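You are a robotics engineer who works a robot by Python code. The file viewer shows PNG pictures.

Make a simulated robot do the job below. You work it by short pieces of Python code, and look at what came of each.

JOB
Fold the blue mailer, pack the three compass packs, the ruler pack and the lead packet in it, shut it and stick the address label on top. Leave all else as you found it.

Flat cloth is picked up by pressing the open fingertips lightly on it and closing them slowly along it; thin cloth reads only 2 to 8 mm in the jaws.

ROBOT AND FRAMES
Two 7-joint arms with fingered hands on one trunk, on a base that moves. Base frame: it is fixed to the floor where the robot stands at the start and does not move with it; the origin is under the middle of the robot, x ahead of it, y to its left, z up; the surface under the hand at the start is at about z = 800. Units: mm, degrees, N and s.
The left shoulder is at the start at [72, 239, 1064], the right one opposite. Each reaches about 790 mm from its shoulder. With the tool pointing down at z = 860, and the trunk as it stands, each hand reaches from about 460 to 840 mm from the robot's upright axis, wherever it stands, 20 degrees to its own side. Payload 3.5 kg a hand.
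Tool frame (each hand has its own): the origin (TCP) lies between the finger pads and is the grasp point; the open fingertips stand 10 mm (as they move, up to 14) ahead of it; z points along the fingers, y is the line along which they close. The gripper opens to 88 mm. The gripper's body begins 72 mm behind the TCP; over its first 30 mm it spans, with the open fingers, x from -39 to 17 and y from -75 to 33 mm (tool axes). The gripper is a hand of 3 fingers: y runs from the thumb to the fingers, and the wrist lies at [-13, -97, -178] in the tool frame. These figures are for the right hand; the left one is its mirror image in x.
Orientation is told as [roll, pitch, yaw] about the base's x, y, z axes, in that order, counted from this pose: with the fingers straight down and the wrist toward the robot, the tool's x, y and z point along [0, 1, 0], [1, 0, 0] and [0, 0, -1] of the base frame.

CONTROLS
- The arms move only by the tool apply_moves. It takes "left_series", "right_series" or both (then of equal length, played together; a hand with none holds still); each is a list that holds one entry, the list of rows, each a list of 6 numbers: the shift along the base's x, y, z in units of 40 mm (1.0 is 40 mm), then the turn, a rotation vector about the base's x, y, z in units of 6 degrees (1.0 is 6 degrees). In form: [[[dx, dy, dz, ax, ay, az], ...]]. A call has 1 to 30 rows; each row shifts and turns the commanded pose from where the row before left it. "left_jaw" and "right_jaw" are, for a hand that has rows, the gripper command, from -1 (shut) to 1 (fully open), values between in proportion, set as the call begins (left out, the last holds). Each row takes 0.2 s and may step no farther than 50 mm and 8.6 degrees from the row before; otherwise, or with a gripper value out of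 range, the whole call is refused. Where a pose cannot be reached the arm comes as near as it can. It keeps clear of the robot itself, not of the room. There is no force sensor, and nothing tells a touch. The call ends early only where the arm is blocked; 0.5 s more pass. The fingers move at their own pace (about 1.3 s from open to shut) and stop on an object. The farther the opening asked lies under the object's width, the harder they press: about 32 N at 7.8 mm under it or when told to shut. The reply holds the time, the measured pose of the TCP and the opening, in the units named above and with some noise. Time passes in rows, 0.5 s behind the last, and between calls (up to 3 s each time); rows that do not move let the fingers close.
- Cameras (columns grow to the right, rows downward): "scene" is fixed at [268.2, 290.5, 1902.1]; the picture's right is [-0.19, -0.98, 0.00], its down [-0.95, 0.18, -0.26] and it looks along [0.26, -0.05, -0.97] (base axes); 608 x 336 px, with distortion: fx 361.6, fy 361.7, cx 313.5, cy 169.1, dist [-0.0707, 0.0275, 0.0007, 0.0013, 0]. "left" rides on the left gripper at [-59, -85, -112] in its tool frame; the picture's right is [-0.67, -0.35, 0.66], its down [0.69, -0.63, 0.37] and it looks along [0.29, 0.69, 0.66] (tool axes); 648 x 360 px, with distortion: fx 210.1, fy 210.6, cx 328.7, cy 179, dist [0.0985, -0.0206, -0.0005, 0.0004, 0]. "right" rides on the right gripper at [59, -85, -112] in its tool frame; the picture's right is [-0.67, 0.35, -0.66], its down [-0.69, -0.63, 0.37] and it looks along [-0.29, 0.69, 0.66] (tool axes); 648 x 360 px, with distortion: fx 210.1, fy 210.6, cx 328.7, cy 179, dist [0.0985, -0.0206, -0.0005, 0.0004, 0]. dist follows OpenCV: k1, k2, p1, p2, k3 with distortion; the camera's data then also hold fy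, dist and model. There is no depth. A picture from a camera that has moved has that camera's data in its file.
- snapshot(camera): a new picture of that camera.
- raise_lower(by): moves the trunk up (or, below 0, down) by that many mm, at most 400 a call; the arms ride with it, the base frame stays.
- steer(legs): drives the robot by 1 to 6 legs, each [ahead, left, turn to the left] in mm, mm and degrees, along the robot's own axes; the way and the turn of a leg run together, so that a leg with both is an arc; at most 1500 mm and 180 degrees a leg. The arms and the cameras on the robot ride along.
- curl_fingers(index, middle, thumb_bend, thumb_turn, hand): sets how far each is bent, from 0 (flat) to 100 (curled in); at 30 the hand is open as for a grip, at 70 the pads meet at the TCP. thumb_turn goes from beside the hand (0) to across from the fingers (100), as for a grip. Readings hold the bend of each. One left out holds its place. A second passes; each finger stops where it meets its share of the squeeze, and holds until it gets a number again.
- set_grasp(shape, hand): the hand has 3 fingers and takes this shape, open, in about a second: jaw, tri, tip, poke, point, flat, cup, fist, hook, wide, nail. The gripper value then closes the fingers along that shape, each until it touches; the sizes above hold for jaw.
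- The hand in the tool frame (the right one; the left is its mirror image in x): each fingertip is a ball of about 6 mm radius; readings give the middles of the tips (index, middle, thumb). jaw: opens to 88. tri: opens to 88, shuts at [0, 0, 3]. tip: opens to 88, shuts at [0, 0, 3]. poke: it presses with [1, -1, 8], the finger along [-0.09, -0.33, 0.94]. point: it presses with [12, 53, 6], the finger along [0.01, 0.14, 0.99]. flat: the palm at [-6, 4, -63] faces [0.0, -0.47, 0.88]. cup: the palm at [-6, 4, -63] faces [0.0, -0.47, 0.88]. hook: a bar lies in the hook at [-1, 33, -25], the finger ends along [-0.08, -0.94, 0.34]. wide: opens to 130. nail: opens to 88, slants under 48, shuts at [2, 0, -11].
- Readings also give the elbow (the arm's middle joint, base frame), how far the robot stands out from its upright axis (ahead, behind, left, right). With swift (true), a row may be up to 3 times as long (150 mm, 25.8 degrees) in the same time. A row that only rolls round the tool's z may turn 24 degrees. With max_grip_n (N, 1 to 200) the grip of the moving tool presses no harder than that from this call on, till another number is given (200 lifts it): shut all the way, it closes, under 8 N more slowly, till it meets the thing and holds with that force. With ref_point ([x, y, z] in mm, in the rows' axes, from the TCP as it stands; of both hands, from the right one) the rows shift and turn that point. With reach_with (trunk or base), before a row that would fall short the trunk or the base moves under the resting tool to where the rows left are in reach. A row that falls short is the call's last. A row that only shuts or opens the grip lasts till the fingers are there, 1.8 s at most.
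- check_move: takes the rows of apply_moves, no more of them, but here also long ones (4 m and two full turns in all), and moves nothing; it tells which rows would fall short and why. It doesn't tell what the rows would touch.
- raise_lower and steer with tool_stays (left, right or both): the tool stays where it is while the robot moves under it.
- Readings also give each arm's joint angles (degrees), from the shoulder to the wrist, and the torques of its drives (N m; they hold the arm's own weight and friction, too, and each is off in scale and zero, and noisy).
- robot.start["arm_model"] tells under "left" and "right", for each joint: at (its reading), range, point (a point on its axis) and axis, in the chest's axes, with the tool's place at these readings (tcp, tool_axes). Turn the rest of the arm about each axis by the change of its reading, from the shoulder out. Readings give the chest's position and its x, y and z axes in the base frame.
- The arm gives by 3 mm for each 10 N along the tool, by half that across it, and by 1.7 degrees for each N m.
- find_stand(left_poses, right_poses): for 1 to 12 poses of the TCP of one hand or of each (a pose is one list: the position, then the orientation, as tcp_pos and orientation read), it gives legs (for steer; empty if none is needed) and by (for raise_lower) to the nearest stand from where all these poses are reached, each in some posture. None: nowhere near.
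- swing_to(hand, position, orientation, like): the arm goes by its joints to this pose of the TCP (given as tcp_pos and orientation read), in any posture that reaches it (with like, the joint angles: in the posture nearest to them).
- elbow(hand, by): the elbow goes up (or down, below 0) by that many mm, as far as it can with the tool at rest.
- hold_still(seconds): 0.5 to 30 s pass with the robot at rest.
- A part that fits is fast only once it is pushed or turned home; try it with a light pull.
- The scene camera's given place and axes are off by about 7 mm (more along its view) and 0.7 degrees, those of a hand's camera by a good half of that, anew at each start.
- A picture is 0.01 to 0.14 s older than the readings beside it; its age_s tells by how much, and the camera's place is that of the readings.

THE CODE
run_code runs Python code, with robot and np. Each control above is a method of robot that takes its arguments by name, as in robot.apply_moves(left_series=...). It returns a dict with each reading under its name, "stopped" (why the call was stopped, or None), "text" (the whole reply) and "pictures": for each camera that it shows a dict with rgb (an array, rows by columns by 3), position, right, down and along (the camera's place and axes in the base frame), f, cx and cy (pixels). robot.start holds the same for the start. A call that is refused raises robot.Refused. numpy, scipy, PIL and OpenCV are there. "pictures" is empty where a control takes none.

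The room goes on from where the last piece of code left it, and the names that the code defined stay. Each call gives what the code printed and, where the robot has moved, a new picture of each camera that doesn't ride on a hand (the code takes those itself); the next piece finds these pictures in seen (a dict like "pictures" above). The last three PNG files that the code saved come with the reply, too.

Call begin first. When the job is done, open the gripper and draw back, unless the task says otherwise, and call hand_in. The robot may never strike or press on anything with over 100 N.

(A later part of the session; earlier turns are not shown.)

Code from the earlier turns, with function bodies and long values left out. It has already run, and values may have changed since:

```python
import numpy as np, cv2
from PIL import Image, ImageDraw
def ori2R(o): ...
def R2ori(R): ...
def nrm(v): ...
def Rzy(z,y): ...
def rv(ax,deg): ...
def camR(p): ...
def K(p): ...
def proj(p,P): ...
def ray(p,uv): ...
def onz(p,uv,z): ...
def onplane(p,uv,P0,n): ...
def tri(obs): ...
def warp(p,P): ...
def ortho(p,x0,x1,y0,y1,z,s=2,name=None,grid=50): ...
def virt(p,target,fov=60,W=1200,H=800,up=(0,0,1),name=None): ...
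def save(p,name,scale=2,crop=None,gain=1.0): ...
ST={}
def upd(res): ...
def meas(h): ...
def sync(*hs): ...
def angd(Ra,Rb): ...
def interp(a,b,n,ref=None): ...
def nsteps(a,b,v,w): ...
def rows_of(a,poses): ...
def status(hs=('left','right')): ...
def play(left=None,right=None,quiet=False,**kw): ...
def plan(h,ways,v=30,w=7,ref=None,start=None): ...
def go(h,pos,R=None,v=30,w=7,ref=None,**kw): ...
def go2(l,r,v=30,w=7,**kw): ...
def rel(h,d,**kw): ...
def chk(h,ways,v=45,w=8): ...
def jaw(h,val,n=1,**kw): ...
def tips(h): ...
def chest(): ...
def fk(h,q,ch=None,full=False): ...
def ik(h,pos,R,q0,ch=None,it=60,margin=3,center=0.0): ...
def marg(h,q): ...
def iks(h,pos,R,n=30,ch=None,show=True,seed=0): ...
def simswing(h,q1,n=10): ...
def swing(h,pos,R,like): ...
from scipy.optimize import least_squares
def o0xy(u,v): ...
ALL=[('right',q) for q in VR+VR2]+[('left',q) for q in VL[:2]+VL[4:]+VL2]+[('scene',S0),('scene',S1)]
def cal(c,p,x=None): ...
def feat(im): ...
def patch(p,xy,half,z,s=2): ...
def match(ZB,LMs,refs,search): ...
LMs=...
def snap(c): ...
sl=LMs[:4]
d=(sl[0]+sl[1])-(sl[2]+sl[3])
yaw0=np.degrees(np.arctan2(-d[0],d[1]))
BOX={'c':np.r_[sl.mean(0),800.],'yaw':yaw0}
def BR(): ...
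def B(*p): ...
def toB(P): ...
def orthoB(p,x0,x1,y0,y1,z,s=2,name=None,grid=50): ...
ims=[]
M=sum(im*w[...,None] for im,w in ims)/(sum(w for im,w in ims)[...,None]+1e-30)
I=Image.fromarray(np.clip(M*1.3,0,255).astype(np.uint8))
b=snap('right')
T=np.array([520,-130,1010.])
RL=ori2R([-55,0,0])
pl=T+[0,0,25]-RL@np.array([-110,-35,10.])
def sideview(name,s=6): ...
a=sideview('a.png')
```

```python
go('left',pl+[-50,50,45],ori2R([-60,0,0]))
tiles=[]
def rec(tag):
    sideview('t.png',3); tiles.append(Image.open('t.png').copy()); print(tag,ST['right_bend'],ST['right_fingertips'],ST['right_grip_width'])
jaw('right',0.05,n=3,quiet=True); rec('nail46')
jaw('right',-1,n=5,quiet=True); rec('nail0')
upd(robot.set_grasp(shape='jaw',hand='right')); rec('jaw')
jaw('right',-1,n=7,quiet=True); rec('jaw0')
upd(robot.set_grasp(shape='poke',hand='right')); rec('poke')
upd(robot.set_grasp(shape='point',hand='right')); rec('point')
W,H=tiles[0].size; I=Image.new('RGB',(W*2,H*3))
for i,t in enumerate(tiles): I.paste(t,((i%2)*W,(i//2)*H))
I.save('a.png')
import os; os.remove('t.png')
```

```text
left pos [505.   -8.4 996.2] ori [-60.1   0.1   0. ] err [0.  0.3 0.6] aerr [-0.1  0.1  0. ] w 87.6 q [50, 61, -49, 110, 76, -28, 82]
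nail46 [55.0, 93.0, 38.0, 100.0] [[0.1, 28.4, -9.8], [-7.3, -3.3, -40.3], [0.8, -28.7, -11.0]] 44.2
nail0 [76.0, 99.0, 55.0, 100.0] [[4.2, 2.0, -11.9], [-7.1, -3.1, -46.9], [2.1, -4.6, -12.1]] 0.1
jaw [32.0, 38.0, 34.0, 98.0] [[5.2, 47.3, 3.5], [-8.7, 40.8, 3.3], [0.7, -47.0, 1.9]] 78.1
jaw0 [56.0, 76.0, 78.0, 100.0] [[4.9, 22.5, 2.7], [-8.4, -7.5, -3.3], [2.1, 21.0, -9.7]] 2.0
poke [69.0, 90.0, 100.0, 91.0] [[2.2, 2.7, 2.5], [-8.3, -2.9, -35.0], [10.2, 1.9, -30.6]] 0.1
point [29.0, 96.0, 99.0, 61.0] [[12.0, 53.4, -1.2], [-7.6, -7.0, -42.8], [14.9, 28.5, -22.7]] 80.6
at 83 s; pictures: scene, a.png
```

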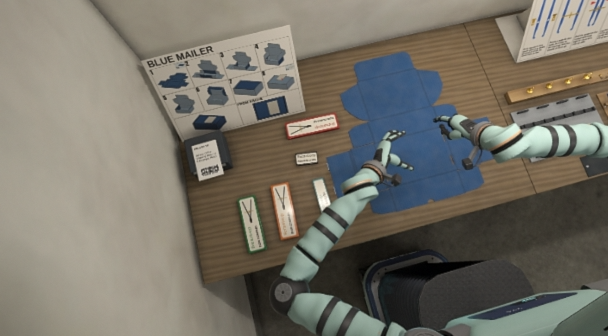

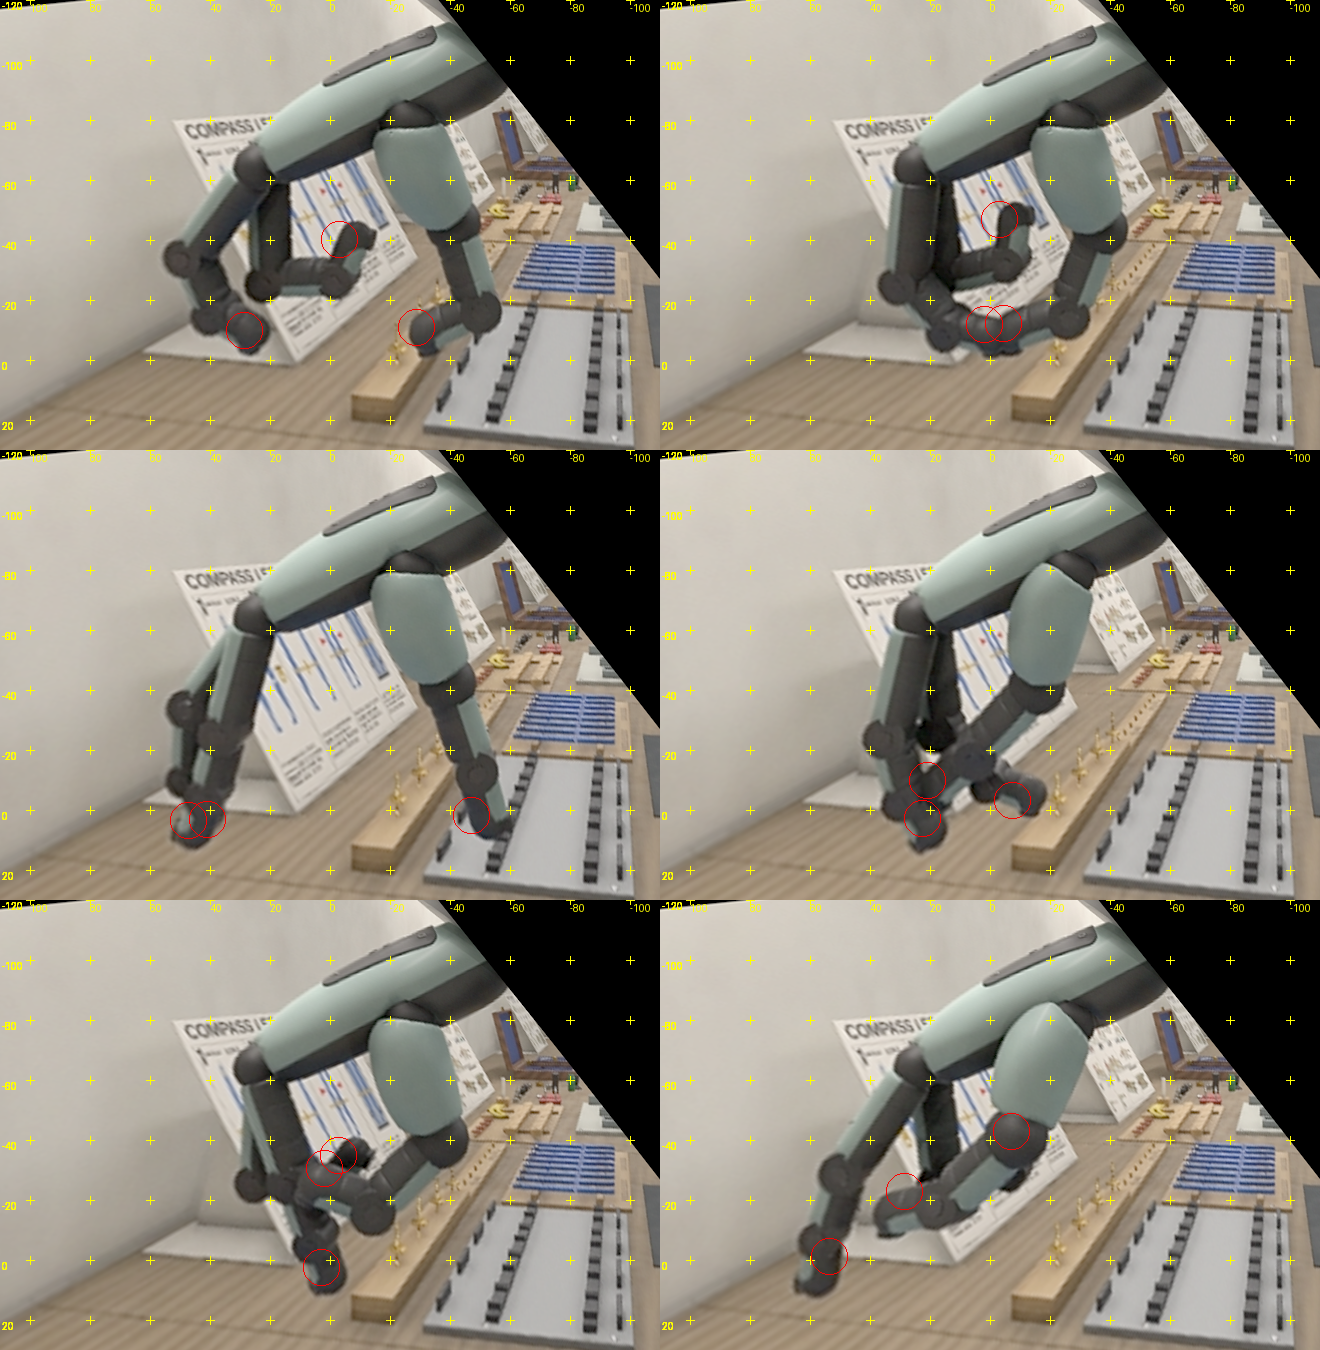

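```python
def oB(r,p,y): return BR()@ori2R([r,p,y])
def shape(h,s,wait=1.0):
    upd(robot.set_grasp(shape=s,hand=h))
    if wait: upd(robot.hold_still(seconds=wait))
    print(h,s,ST[h+'_bend'],ST[h+'_fingertips'],ST[h+'_grip_width'])
go('right',B(-120,-130,170),oB(0,0,10))
shape('right','nail'); shape('left','poke')
go('left',B(20,55,100),oB(0,0,-70))
go('left',B(20,55,20),v=20)
for z in np.arange(16,5,-1.5):
    go('left',B(20,55,z),quiet=True); print(z,toB(meas('left')[0]),ST['left_fingertips'][0],ST['left_bend'],toB(tips('left')[0]),ST['left_joint torques'])
```

```text
right pos [ 420.4 -232.3  971.5] ori [ 0.1  0.1 14. ] err [1.1 0.5 1.5] aerr [0.1 0.1 0.2] w 80.6 q [75, 66, -70, 137, 76, -94, 110]
right nail [30.0, 93.0, 30.0, 97.0] [[0.4, 48.7, 2.2], [-7.7, -1.9, -38.8], [0.0, -49.4, 0.5]] 87.8
left poke [71.0, 93.0, 100.0, 100.0] [[-1.3, -0.7, 2.3], [8.4, -3.1, -40.0], [-4.3, -2.9, -34.3]] 0.0
left pos [548.  -39.6 900.4] ori [ -0.4   0.  -66.2] err [ 1.4 -0.8  0.4] aerr [-0.2  0.4 -0. ] w 0.0 q [70, 39, -62, 79, 105, -63, -7]
left pos [546.9 -39.2 821.3] ori [ -0.4   0.  -66.2] err [ 0.3 -0.4  1.3] aerr [-0.2  0.4 -0. ] w 0.0 q [64, 34, -63, 70, 101, -56, -17]
16.0 [20.1 53.2 18.1] [-1.0, 1.0, 3.3] [71.0, 93.0, 100.0, 100.0] [19.4 51.9 14.8] [13.5, 4.49, 5.42, 2.35, 0.24, 0.45, -0.03]
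14.5 [21.4 54.1 15.5] [-1.0, 1.0, 3.3] [71.0, 93.0, 100.0, 100.0] [20.8 52.8 12.2] [14.14, 3.9, 5.51, 1.79, 0.34, 0.38, -0.06]
13.0 [21.1 54.1 14.5] [-1.0, 1.0, 3.3] [71.0, 93.0, 100.0, 100.0] [20.5 52.8 11.2] [13.39, 4.59, 5.32, 2.03, 0.32, 0.38, -0.05]
11.5 [20.7 55.6 12.2] [-2.1, -0.5, 2.7] [71.0, 93.0, 100.0, 100.0] [18.6 55.4  9.5] [12.93, 4.22, 4.79, 1.98, 0.22, 0.26, -0.01]
10.0 [20.9 55.4 12.1] [-2.1, -0.5, 2.7] [71.0, 93.0, 100.0, 100.0] [18.8 55.2  9.4] [11.84, 4.04, 4.2, 1.23, 0.11, 0.08, -0.12]
8.5 [19.7 54.4 11.9] [-2.1, -1.2, 2.2] [71.0, 93.0, 100.0, 100.0] [17.4 54.8  9.7] [10.88, 4.23, 3.39, 1.79, 0.11, -0.16, -0.01]
7.0 [19.6 54.3 11.7] [-2.1, -1.2, 2.2] [71.0, 93.0, 100.0, 100.0] [17.2 54.7  9.5] [9.14, 4.26, 2.51, 0.81, -0.09, -0.49, -0.1]
5.5 [20.1 53.8 10.3] [-1.1, -2.3, 2.4] [71.0, 93.0, 100.0, 100.0] [18.3 55.5  7.9] [8.32, 4.63, 1.85, 0.62, -0.18, -0.61, -0.14]
at 98 s; pictures: scene
```

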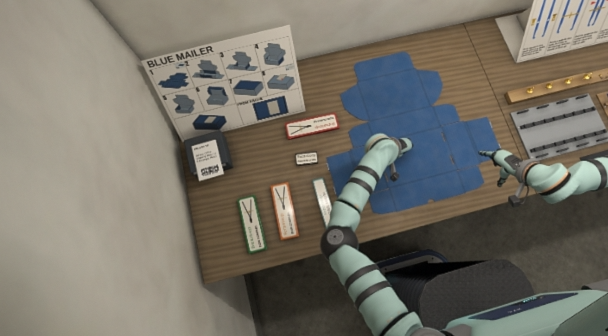

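```python
def tq(h,n=1):
    t=[np.array(ST[h+'_joint torques'])]
    for i in range(n-1): upd(robot.hold_still(seconds=0.5)); t.append(np.array(ST[h+'_joint torques']))
    return np.mean(t,0)
def force(h,t0,pt=None):
    P,R,pts,axs=fk(h,ST[h+'_joint angles'],full=True); pt=P if pt is None else pt
    J=np.cross(axs,(pt-pts)/1000); w=1/np.array([.5,.5,.3,.3,.06,.06,.05])
    return -np.linalg.lstsq(J*w[:,None],(np.array(ST[h+'_joint torques'])-t0)*w,rcond=None)[0]@BR()
def curl(h,**kw):
    upd(robot.curl_fingers(hand=h,**kw)); print(h,ST[h+'_bend'],ST[h+'_fingertips'])
jaw('right',0.05,n=4,quiet=True); print(ST['right_bend'],ST['right_fingertips'])
curl('right',index=5)
a=snap('right'); save(a,'a.png')
```

```text
[56.0, 93.0, 38.0, 100.0] [[0.1, 28.5, -10.9], [-7.7, -1.9, -38.8], [1.6, -29.2, -11.5]]
right [22.0, 93.0, 38.0, 100.0] [[7.7, 62.2, -7.8], [-7.7, -1.9, -38.8], [1.6, -29.2, -11.5]]
at 103 s; pictures: scene, a.png
```

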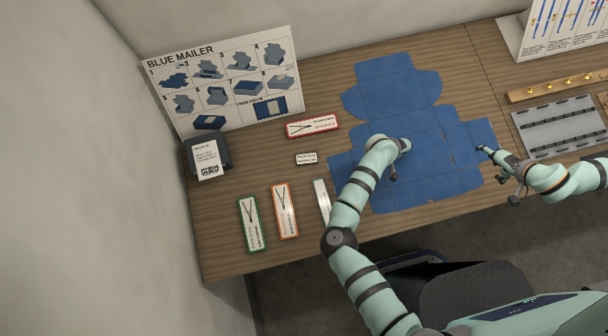

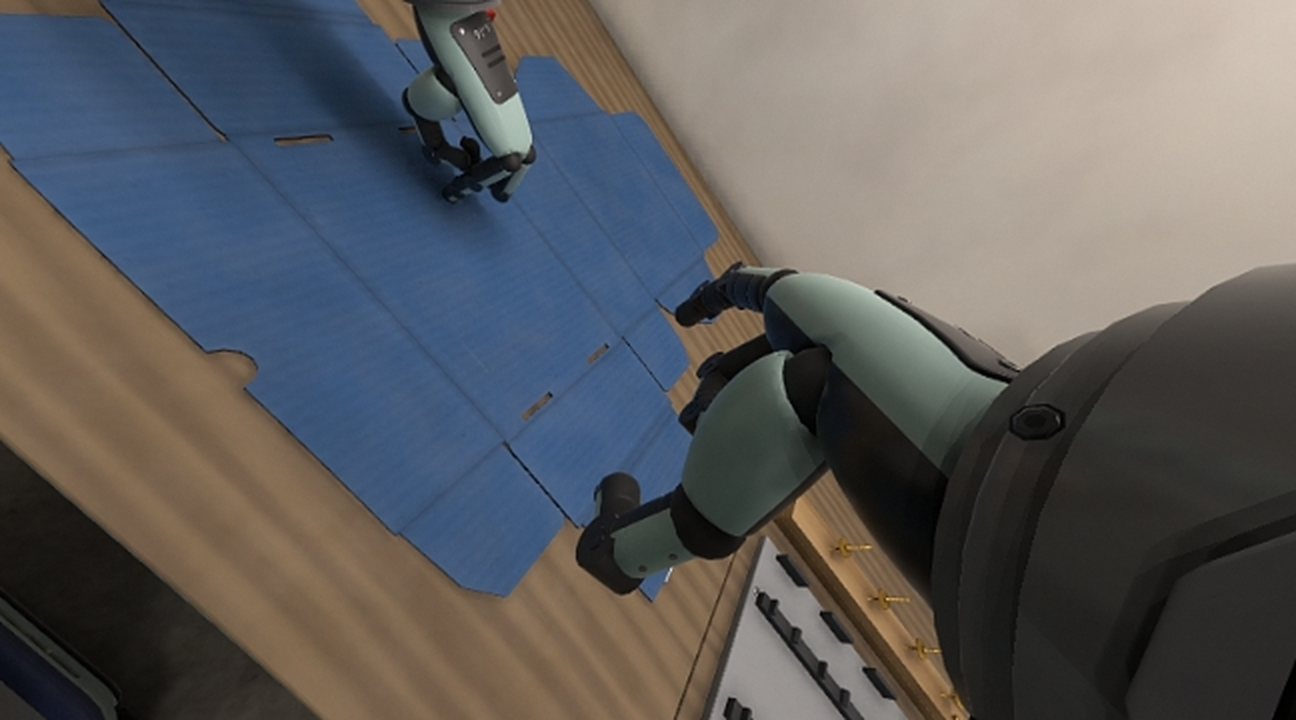

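```python
curl('right',index=0)
TH={'right':np.array([1.2,-29,-11.3]),'left':np.array([-1.2,-29,-11.3])}
def at(P,R,ref): return (np.array(P,float)-R@np.array(ref,float),R)
Rn=oB(0,-3,0)
go('right',*at(B(-172,-50,60),Rn,TH['right']))
go('right',*at(B(-172,-50,18),Rn,TH['right']),v=15)
print(ST['right_bend'],ST['right_fingertips'])
t0=tq('right',2)
for z in np.arange(13,6,-1.):
    go('right',*at(B(-172,-50,z),Rn,TH['right']),quiet=True); print(z,toB(tips('right')[2]),ST['right_bend'],force('right',t0),ST['right_joint torques'])
a=snap('right'); save(a,'a.png'); b=snap('left'); save(b,'b.png')
```

```text
right [1.0, 93.0, 38.0, 100.0] [[10.0, 79.3, -19.8], [-7.7, -1.9, -38.8], [1.6, -29.2, -11.5]]
right pos [ 391.  -155.9  851. ] ori [-0.2 -3.   3.9] err [-0.7 -0.3  0.8] aerr [-0.2 -0.   0. ] w 95.7 q [65, 39, -83, 126, 59, -115, 139]
right pos [ 392.5 -155.2  808.4] ori [-0.2 -3.   3.8] err [0.8 0.4 0.2] aerr [-0.2 -0.  -0.1] w 95.7 q [62, 37, -87, 120, 50, -108, 137]
[1.0, 93.0, 38.0, 100.0] [[10.0, 79.3, -19.8], [-7.7, -1.9, -38.8], [1.6, -29.2, -11.5]]
13.0 [-172.4  -48.8   15.1] [1.0, 93.0, 38.0, 100.0] [ 0.4  0.1 -1. ] [9.63, 2.92, 5.0, 2.57, -0.41, -0.19, 0.04]
12.0 [-172.1  -48.8   12.8] [1.0, 93.0, 38.0, 100.0] [-0.4 -0.1  0.4] [9.35, 2.42, 5.14, 1.93, -0.37, -0.19, 0.02]
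11.0 [-171.4  -49.9   12.8] [1.0, 93.0, 38.0, 100.0] [-0.1  0.4  0.1] [9.39, 2.94, 4.63, 2.23, -0.39, -0.21, -0.04]
10.0 [-172.9  -49.3   11.3] [1.0, 93.0, 38.0, 100.0] [ 0.5  0.5 -0.9] [9.74, 2.12, 4.69, 2.38, -0.37, -0.25, -0.02]
9.0 [-171.   -48.9    9.8] [1.0, 93.0, 38.0, 100.0] [ 0.5  0.2 -0.7] [9.47, 2.07, 5.05, 2.32, -0.33, -0.2, 0.01]
8.0 [-172.   -49.1    8.8] [1.0, 93.0, 38.0, 100.0] [-0.1  0.2 -0. ] [9.64, 2.89, 4.86, 2.17, -0.38, -0.21, 0.03]
7.0 [-172.2  -49.2    9.5] [1.0, 93.0, 38.0, 100.0] [-0.   0.1 -0.3] [9.5, 2.01, 5.08, 2.09, -0.38, -0.23, 0.01]
at 111 s; pictures: scene, a.png, b.png
```

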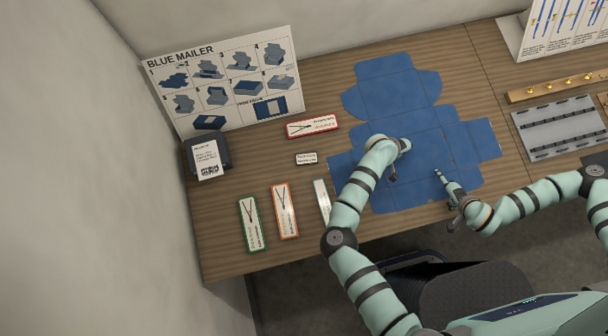

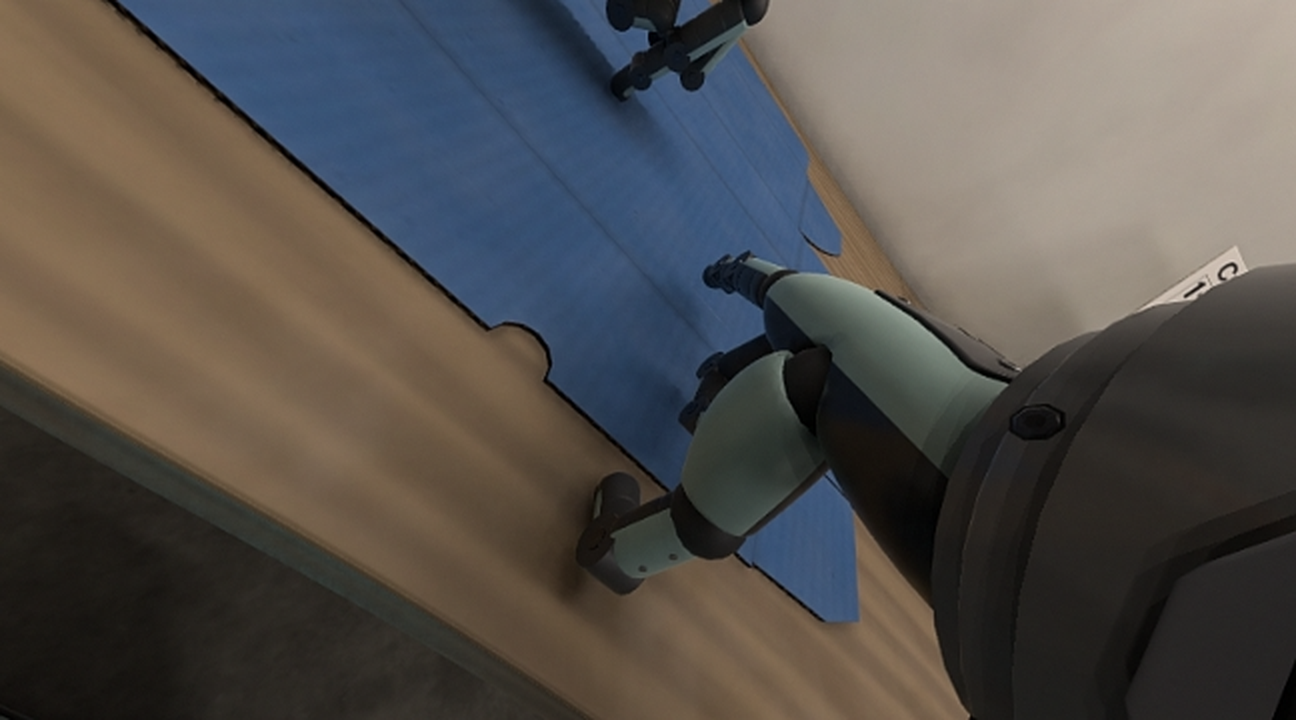

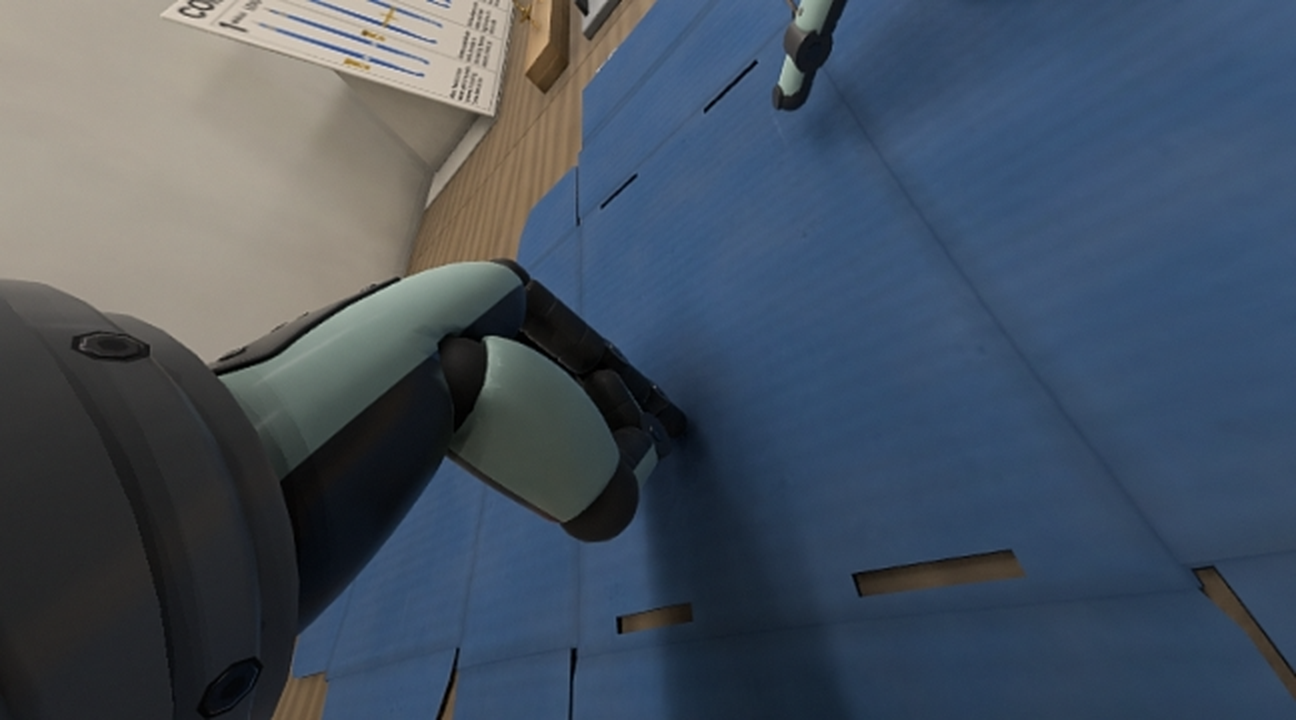

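```python
go('right',*at(B(-172,-50,45),Rn,TH['right']),quiet=True)
curl('right',middle=0); upd(robot.hold_still(seconds=1.5)); print(ST['right_bend'],ST['right_fingertips'])
go('right',*at(B(-168,-50,12),Rn,TH['right']),v=15)
t0=tq('right',2)
for z in np.arange(7,1,-1.):
    go('right',*at(B(-168,-50,z),Rn,TH['right']),quiet=True); F=force('right',t0); print(z,toB(tips('right')[2]),ST['right_bend'],F,ST['right_joint torques'])
    if F[2]>3: break
a=snap('right'); save(a,'a.png')
```

```text
right [1.0, 59.0, 38.0, 100.0] [[10.0, 79.3, -19.8], [-9.6, 24.7, -6.5], [1.6, -29.2, -11.5]]
[1.0, 8.0, 38.0, 100.0] [[10.0, 79.3, -19.8], [-8.9, 79.8, -9.2], [1.6, -29.2, -11.5]]
right pos [ 394.8 -154.1  804.6] ori [-0.2 -3.   3.8] err [-0.9  1.3  2.4] aerr [-0.2 -0.  -0.1] w 95.7 q [61, 37, -87, 119, 49, -107, 136]
7.0 [-168.1  -47.2    8. ] [1.0, 0.0, 38.0, 100.0] [-0.7 -0.3  1. ] [9.72, 2.98, 4.69, 2.1, -0.43, -0.16, 0.02]
6.0 [-167.7  -51.1    6.4] [1.0, 0.0, 38.0, 100.0] [-0.1  0.   0.5] [9.91, 2.62, 4.99, 2.03, -0.34, -0.18, -0.01]
5.0 [-168.   -49.3    5.8] [1.0, 0.0, 38.0, 100.0] [-0.5  0.5  2.7] [8.45, 3.15, 3.86, 1.85, -0.21, -0.17, -0.02]
4.0 [-168.4  -49.5    5.7] [1.0, 0.0, 38.0, 100.0] [-0.3  1.4  4.1] [8.41, 3.1, 3.33, 1.33, 0.04, -0.2, -0.06]
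at 118 s; pictures: scene, a.png
```

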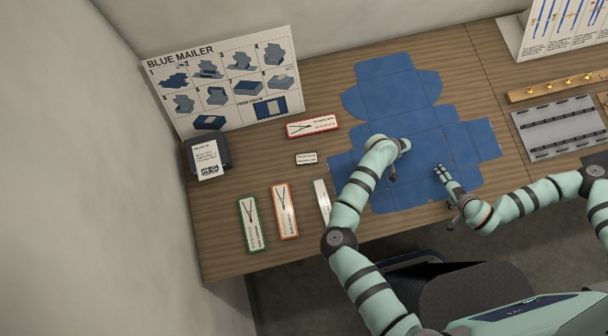

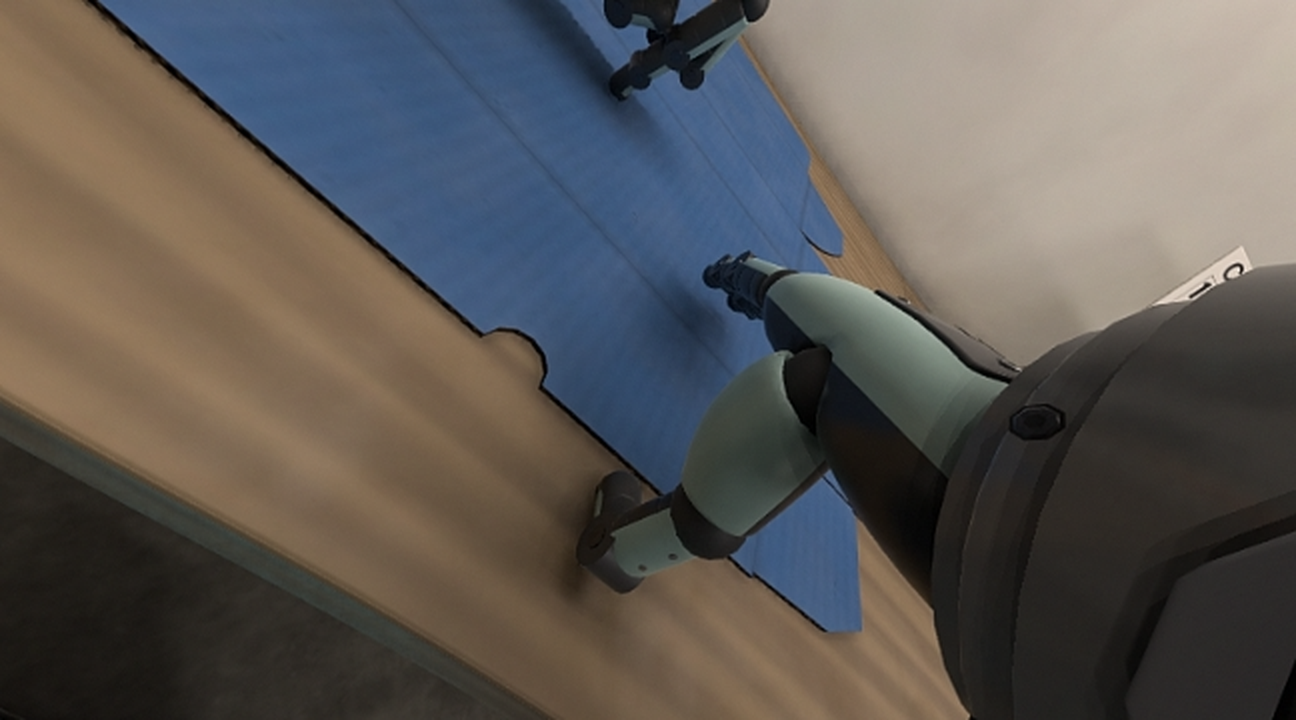

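```python
def montage(ims,name,cols=3):
    W,H=ims[0].size; rows=(len(ims)+cols-1)//cols; I=Image.new('RGB',(W*cols,H*rows))
    for i,t in enumerate(ims): I.paste(t,((i%cols)*W,(i//cols)*H))
    I.save(name)
def crop(p,box,s=3,g=0.7):
    im=Image.fromarray(np.clip(255*(p['rgb']/255.)**g,0,255).astype(np.uint8)).crop(box); return im.resize((int(im.width*s),int(im.height*s)),Image.LANCZOS)
ims=[]
for x in np.arange(-165,-153,2.):
    go('right',*at(B(x,-50,4.5),Rn,TH['right']),quiet=True); F=force('right',t0); print(x,toB(tips('right')[2]),ST['right_bend'],F)
    a=snap('right'); ims.append(crop(a,(220,150,380,310)))
    if F[0]<-9: break
montage(ims,'a.png')
```

```text
-165.0 [-166.5  -51.3    5.9] [1.0, 0.0, 38.0, 100.0] [-2.9  0.4  5.7]
-163.0 [-163.7  -52.6    5. ] [1.0, 0.0, 38.0, 100.0] [-3.   0.3  5.3]
-161.0 [-161.9  -51.6    8.1] [1.0, 0.0, 38.0, 100.0] [-3.7 -0.1  6.5]
-159.0 [-160.4  -50.9    7. ] [1.0, 0.0, 38.0, 100.0] [-2.6  0.5  5.2]
-157.0 [-158.4  -51.1    6.6] [1.0, 0.0, 38.0, 100.0] [-4.2  0.2  6.3]
-155.0 [-157.1  -51.1    6.2] [1.0, 0.0, 38.0, 100.0] [-6.6 -0.2  7.4]
at 122 s; pictures: scene, a.png
```

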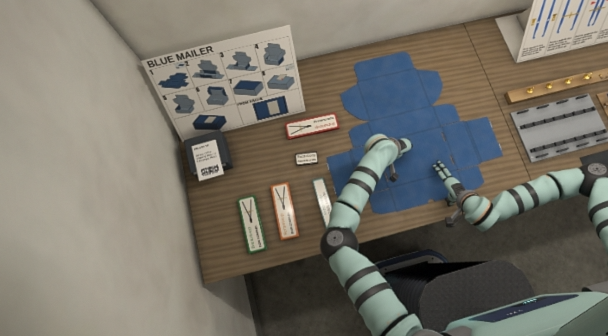

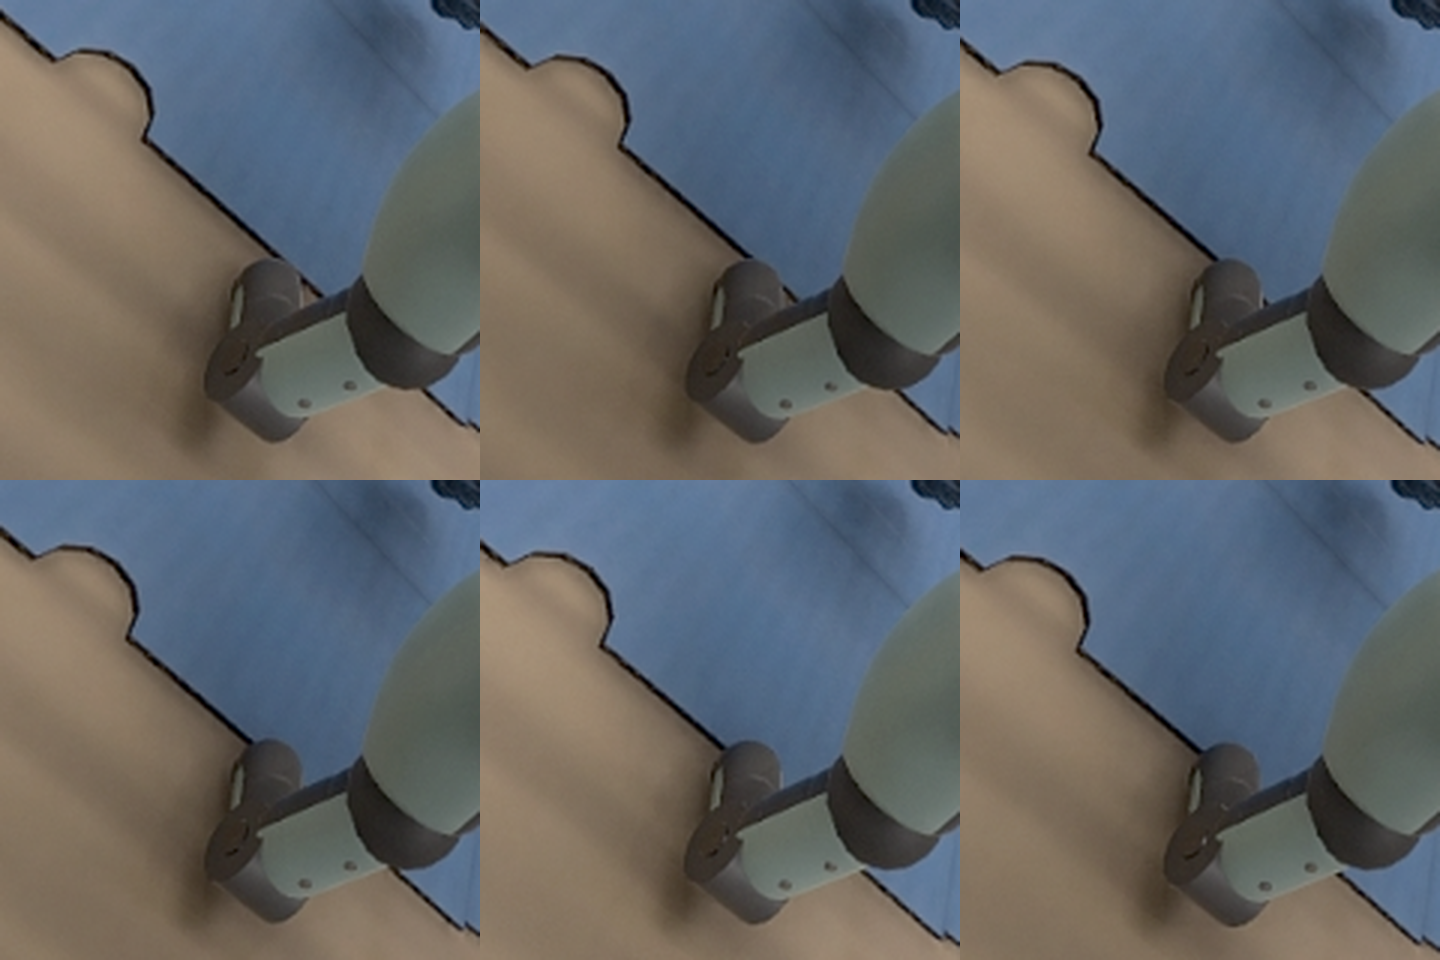

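```python
ims=[]
for x,z in ((-155,6),(-155,8),(-155,11),(-154.7,15),(-154,20),(-152.5,26)):
    go('right',*at(B(x,-50,z),Rn,TH['right']),quiet=True); F=force('right',t0); print(x,z,toB(tips('right')[2]),ST['right_bend'],F)
    a=snap('right'); ims.append(crop(a,(220,150,380,310)))
montage(ims,'a.png'); save(a,'b.png')
```

```text
-155 6 [-157.8  -50.5    7.5] [1.0, 0.0, 38.0, 100.0] [-5.8 -0.5  4.8]
-155 8 [-157.5  -50.1    7.6] [1.0, 0.0, 38.0, 100.0] [-3.7  0.1  0.6]
-155 11 [-157.5  -50.4   10.4] [1.0, 0.0, 38.0, 100.0] [-2.5  0.1 -0.6]
-154.7 15 [-155.2  -50.1   14.6] [1.0, 0.0, 38.0, 100.0] [-0.1  0.   0.1]
-154 20 [-154.3  -49.8   20.5] [1.0, 0.0, 38.0, 100.0] [ 0.1  0.3 -0.3]
-152.5 26 [-153.   -51.8   26.6] [1.0, 0.0, 38.0, 100.0] [-1.  -0.2  1.2]
at 126 s; pictures: scene, a.png, b.png
```

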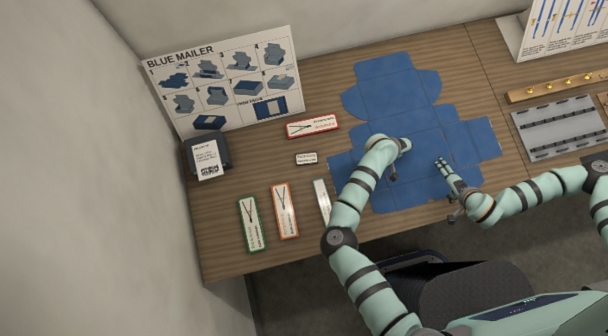

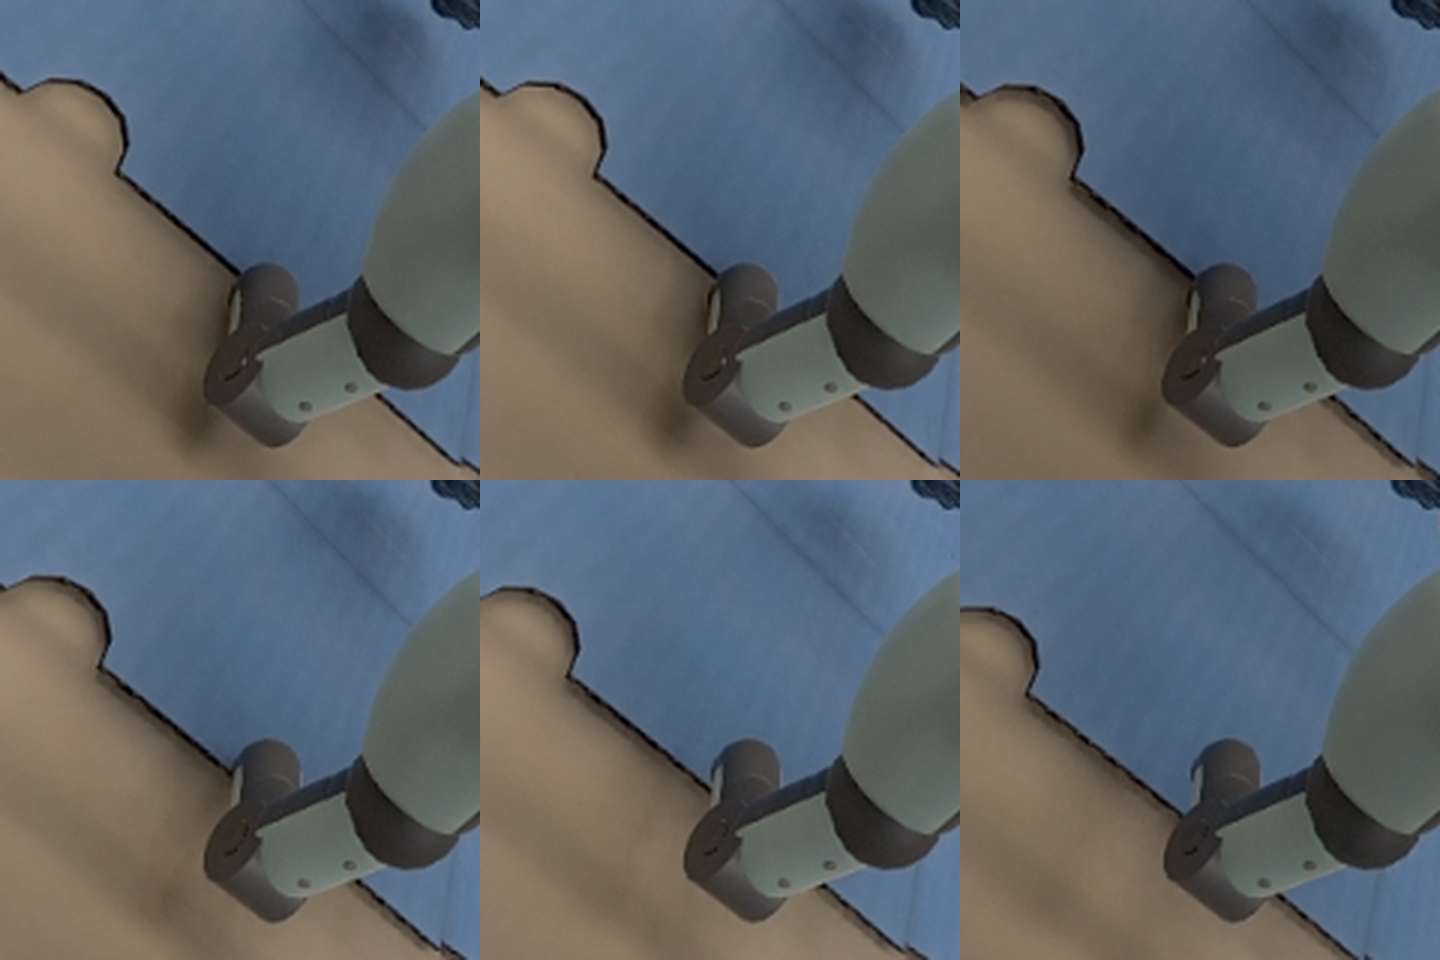

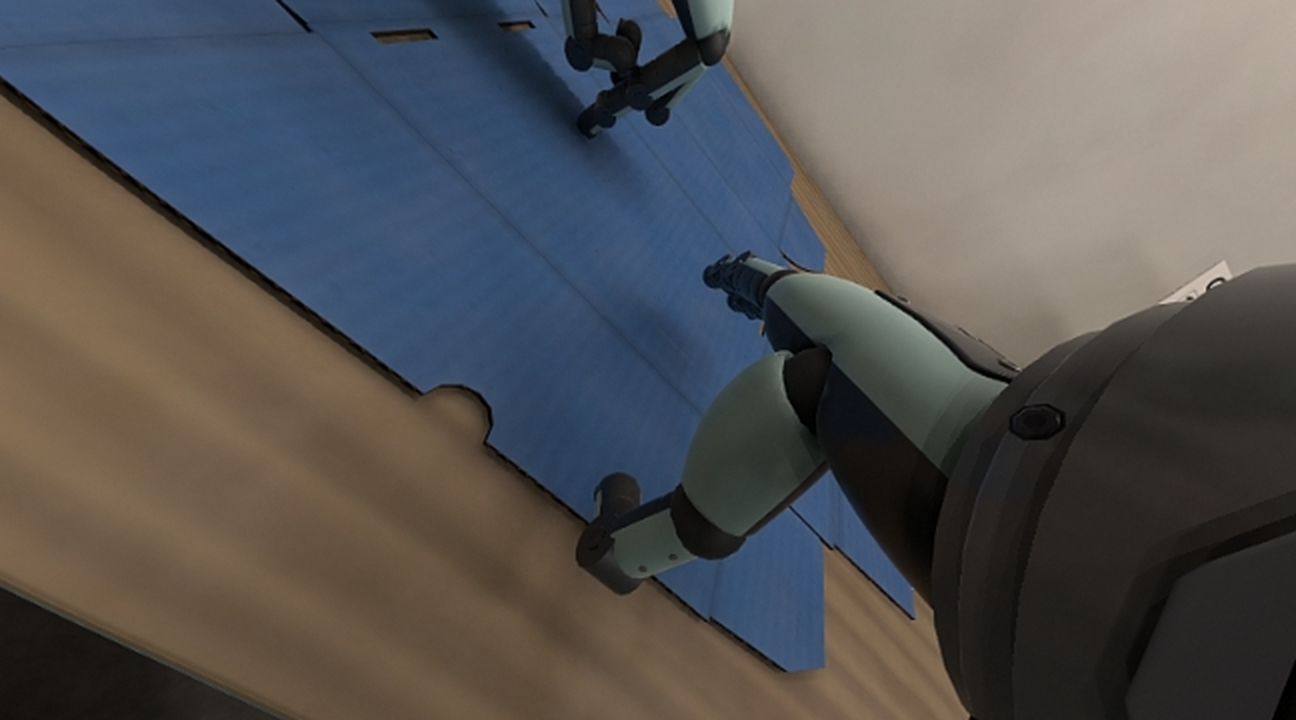

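```python
lib4=r'''
HZ=0.85
def mir(P): return [(x,-y) for x,y in P]
PAN={}
def addp(n,par,h0,ax,poly): PAN[n]=dict(par=par,h0=np.array(list(h0)+[HZ]) if h0 else None,ax=np.array(ax,float) if ax else None,poly=np.array([list(p)+[HZ] for p in poly],float))
addp('base',None,None,None,[(-77.5,119),(77.5,119),(77.5,-119),(-77.5,-119)])
addp('F','base',(-77.5,0),(0,1,0),[(-77.5,116.5),(-157,116.5),(-157,10.5),(-150,7.5),(-146.7,0),(-150,-7.5),(-157,-10.5),(-157,-116.5),(-77.5,-116.5)])
addp('K','base',(77.5,0),(0,-1,0),[(77.5,116.5),(156.3,116.5),(156.3,-116.5),(77.5,-116.5)])
addp('lid','K',(156.3,0),(0,-1,0),[(156.3,108.3),(306.7,108.3),(306.7,-108.3),(156.3,-108.3)])
addp('T','lid',(306.7,0),(0,-1,0),[(306.7,104),(362,102),(375,96),(381,82),(381,-82),(375,-96),(362,-102),(306.7,-104)])
for s,t in((1,'L'),(-1,'R')):
    f=(lambda P:P) if s>0 else mir
    addp('eF'+t,'F',(0,116.5*s),(s,0,0),f([(-81,116.5),(-81,188),(-138.5,188),(-152,164),(-155,116.5)]))
    addp('eK'+t,'K',(0,116.5*s),(s,0,0),f([(80.5,116.5),(80.5,188.5),(138,188.5),(151,164),(154,116.5)]))
    addp('d'+t,'lid',(0,108.3*s),(s,0,0),f([(159,108.3),(163,124),(177,144),(196,160),(222,177.5),(276,177.5),(299.5,108.3)]))
    addp('S'+t,'base',(0,119*s),(s,0,0),f([(-78.5,119),(-78.5,199.5),(78,199.5),(78,119)]))
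    addp('P'+t,'S'+t,(0,199.5*s),(s,0,0),f([(-74.5,199.5),(-74.5,206.5),(74,206.5),(74,199.5)]))
    addp('I'+t,'P'+t,(0,206.5*s),(s,0,0),f([(-74.5,206.5),(-71.5,284),(-55,284),(-53,286.5),(-29,286.5),(-27,284),(27,284),(29,286.5),(53,286.5),(55,284),(71,284),(74,206.5)]))
ANG={n:0. for n in PAN}
def ptf(n,A=None):
    A=ANG if A is None else {**ANG,**A}
    p=PAN[n]
    if p['par'] is None: return np.eye(3),np.zeros(3)
    R,t=ptf(p['par'],A); Ri=rv(p['ax'],A[n]); return R@Ri, R@(p['h0']-Ri@p['h0'])+t
def PP(n,xy,A=None,off=0.):
    R,t=ptf(n,A); return R@np.array([xy[0],xy[1],HZ+off])+t
def overlay(p,name=None,s=2,A=None,only=None,g=0.75,box=None,pts=None):
    I=Image.fromarray(np.clip(255*(p['rgb']/255.)**g,0,255).astype(np.uint8)); I=I.resize((int(I.width*s),int(I.height*s)),Image.LANCZOS); d=ImageDraw.Draw(I)
    polys=[]
    for n in PAN:
        if only is not None and n not in only: continue
        R,t=ptf(n,A); polys.append((PAN[n]['poly']@R.T+t,(255,255,0) if n in('base','F','K','lid') else (255,120,120) if n[0]=='e' else (120,255,120)))
    if only is None or 'base' in only:
        for sx in(1,-1):
            for sy in(1,-1): polys.append((np.array([[25*sx,110.3*sy,1.7],[57*sx,110.3*sy,1.7],[57*sx,115.7*sy,1.7],[25*sx,115.7*sy,1.7]]),(255,255,0)))
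    for Q,col in polys:
        for a,b in zip(Q,np.roll(Q,-1,0)):
            n=max(2,int(np.linalg.norm(b-a)/4)); uv=(proj(p,B(a+(b-a)*np.linspace(0,1,n)[:,None]))+.5)*s-.5
            for u in uv:
                if np.isfinite(u).all() and abs(u).max()<5000: d.ellipse([u[0]-.7,u[1]-.7,u[0]+.7,u[1]+.7],fill=col)
    for P in (pts if pts is not None else []):
        u=(proj(p,P)+.5)*s-.5
        if np.isfinite(u).all(): d.ellipse([u[0]-4,u[1]-4,u[0]+4,u[1]+4],outline=(255,0,255))
    if box: I=I.crop([int(b*s) for b in box])
    if name: I.save(name)
    return I
def px(u,v,s=2): return ((u+.5)/s-.5,(v+.5)/s-.5)
def fit(obs,angs=(),pose=False,apply=True):
    # obs: (pic, panel, flatxy, uv)
    b0=dict(c=BOX['c'].copy(),yaw=BOX['yaw'])
    def setx(x):
        if pose: BOX['c']=b0['c']+[x[-3],x[-2],0]; BOX['yaw']=b0['yaw']+x[-1]
        return {n:x[i] for i,n in enumerate(angs)}
    def res(x):
        A=setx(x); return np.nan_to_num(np.ravel([proj(p,B(PP(n,xy,A)))-np.array(uv) for p,n,xy,uv in obs]),nan=500)
    x0=np.r_[[ANG[n] for n in angs],[0,0,0] if pose else []]
    sol=least_squares(res,x0,diff_step=None); r=res(sol.x); A=setx(sol.x)
    print({k:round(float(v),1) for k,v in A.items()},'dpose',sol.x[-3:] if pose else '','res',r.round(1))
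    if apply: ANG.update(A)
    else: BOX.update(b0)
'''
open('lib4.py','w').write(lib4); exec(lib4)
b=snap('left'); overlay(a,'a.png'); overlay(b,'b.png');
```

```text
at 126 s; pictures: a.png, b.png
```

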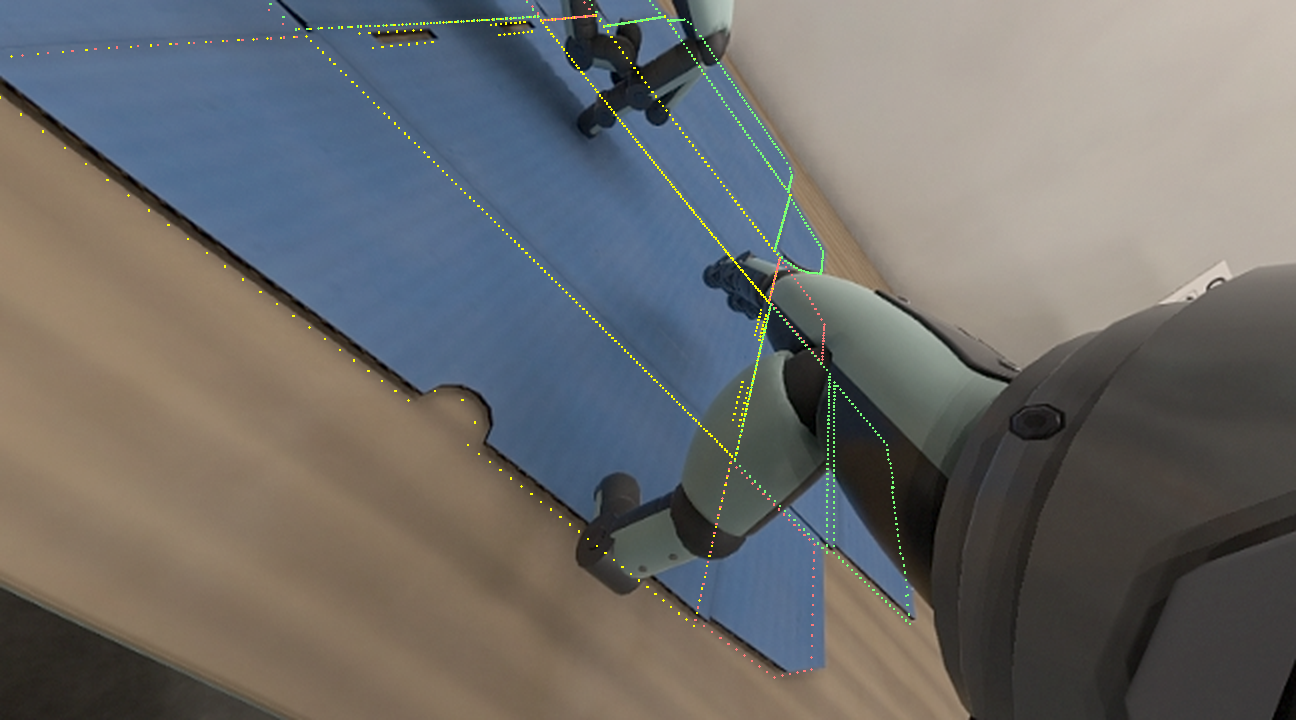

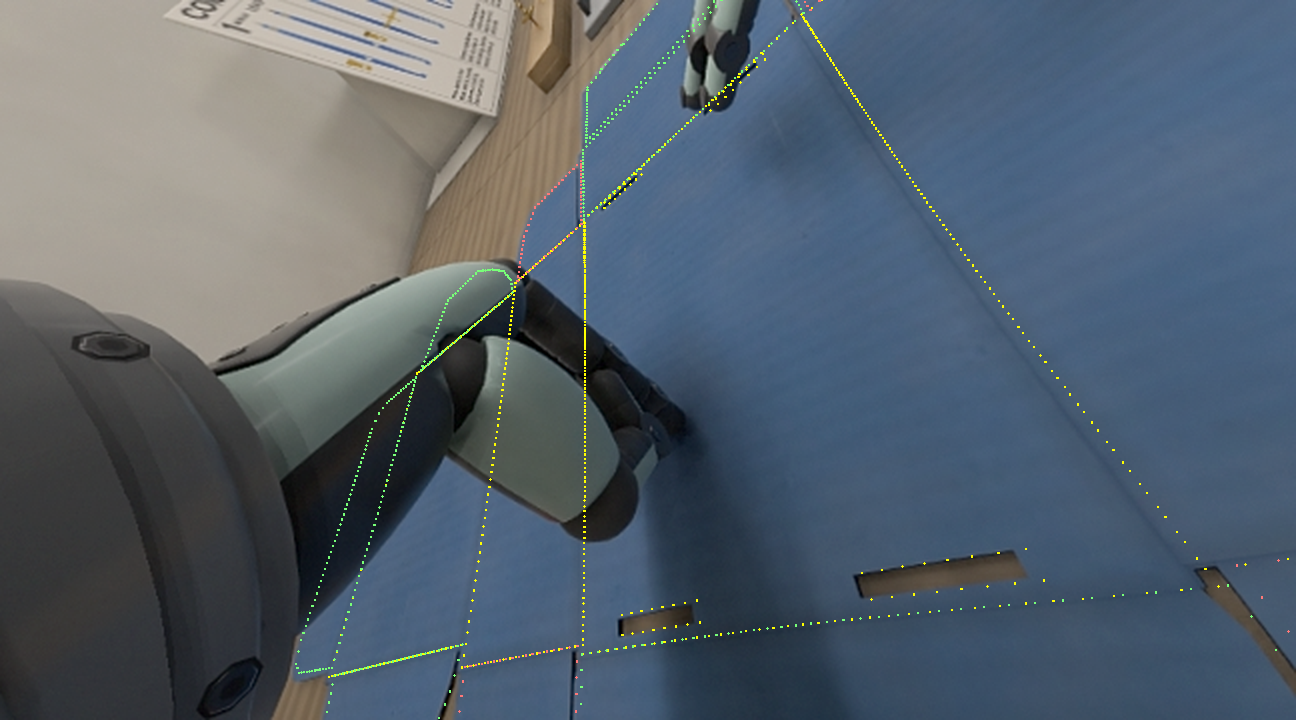

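```python
fit([(a,'F',(-157,10.5),px(421,394)),(a,'F',(-157,-10.5),px(486,443)),(a,'F',(-157,-116.5),px(707,619)),(a,'base',(-41,113),px(404,36)),(b,'base',(-41,113),px(940,573)),(b,'base',(41,113),px(655,618)),(b,'base',(41,-113),px(619,191))],['F'],pose=True)
print(PP('F',(-157,0)))
go('right',*at(B(-172,-50,20),Rn,TH['right']),quiet=True)
go('right',*at(B(-169,-50,6),Rn,TH['right']),v=8,quiet=True)
ims=[]
for x in np.arange(-165,-153,2.):
    go('right',*at(B(x,-50,5.5),Rn,TH['right']),quiet=True); F=force('right',t0); print(x,toB(tips('right')[2]),ST['right_bend'],F)
    a=snap('right'); ims.append(crop(a,(220,150,380,310)))
    if F[0]<-7: break
montage(ims,'a.png')
```

```text
{'F': 3.0} dpose [ 1.8 -0.2  0.5] res [ 1.1  0.5 -1.8 -1.6  0.1  0.3 -1.5  2.9 -1.1 -0.   1.5  0.5  0.6  0.9]
[-156.9    0.     5.1]
-165.0 [-165.2  -52.3    7.9] [1.0, 0.0, 38.0, 100.0] [-1.9  0.   4. ]
-163.0 [-162.4  -51.1    6.7] [1.0, 0.0, 38.0, 100.0] [-1.   0.4  2.9]
-161.0 [-160.6  -51.9    8.1] [1.0, 0.0, 38.0, 100.0] [-2.   0.6  3.4]
-159.0 [-161.8  -50.5    7.2] [1.0, 0.0, 38.0, 100.0] [-2.5 -0.8  3.2]
-157.0 [-160.   -50.9    7.1] [1.0, 0.0, 38.0, 100.0] [-4.9 -0.1  4.9]
-155.0 [-158.8  -51.7    6.8] [1.0, 0.0, 38.0, 100.0] [-6.9 -0.5  5.5]
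at 132 s; pictures: scene, a.png
```

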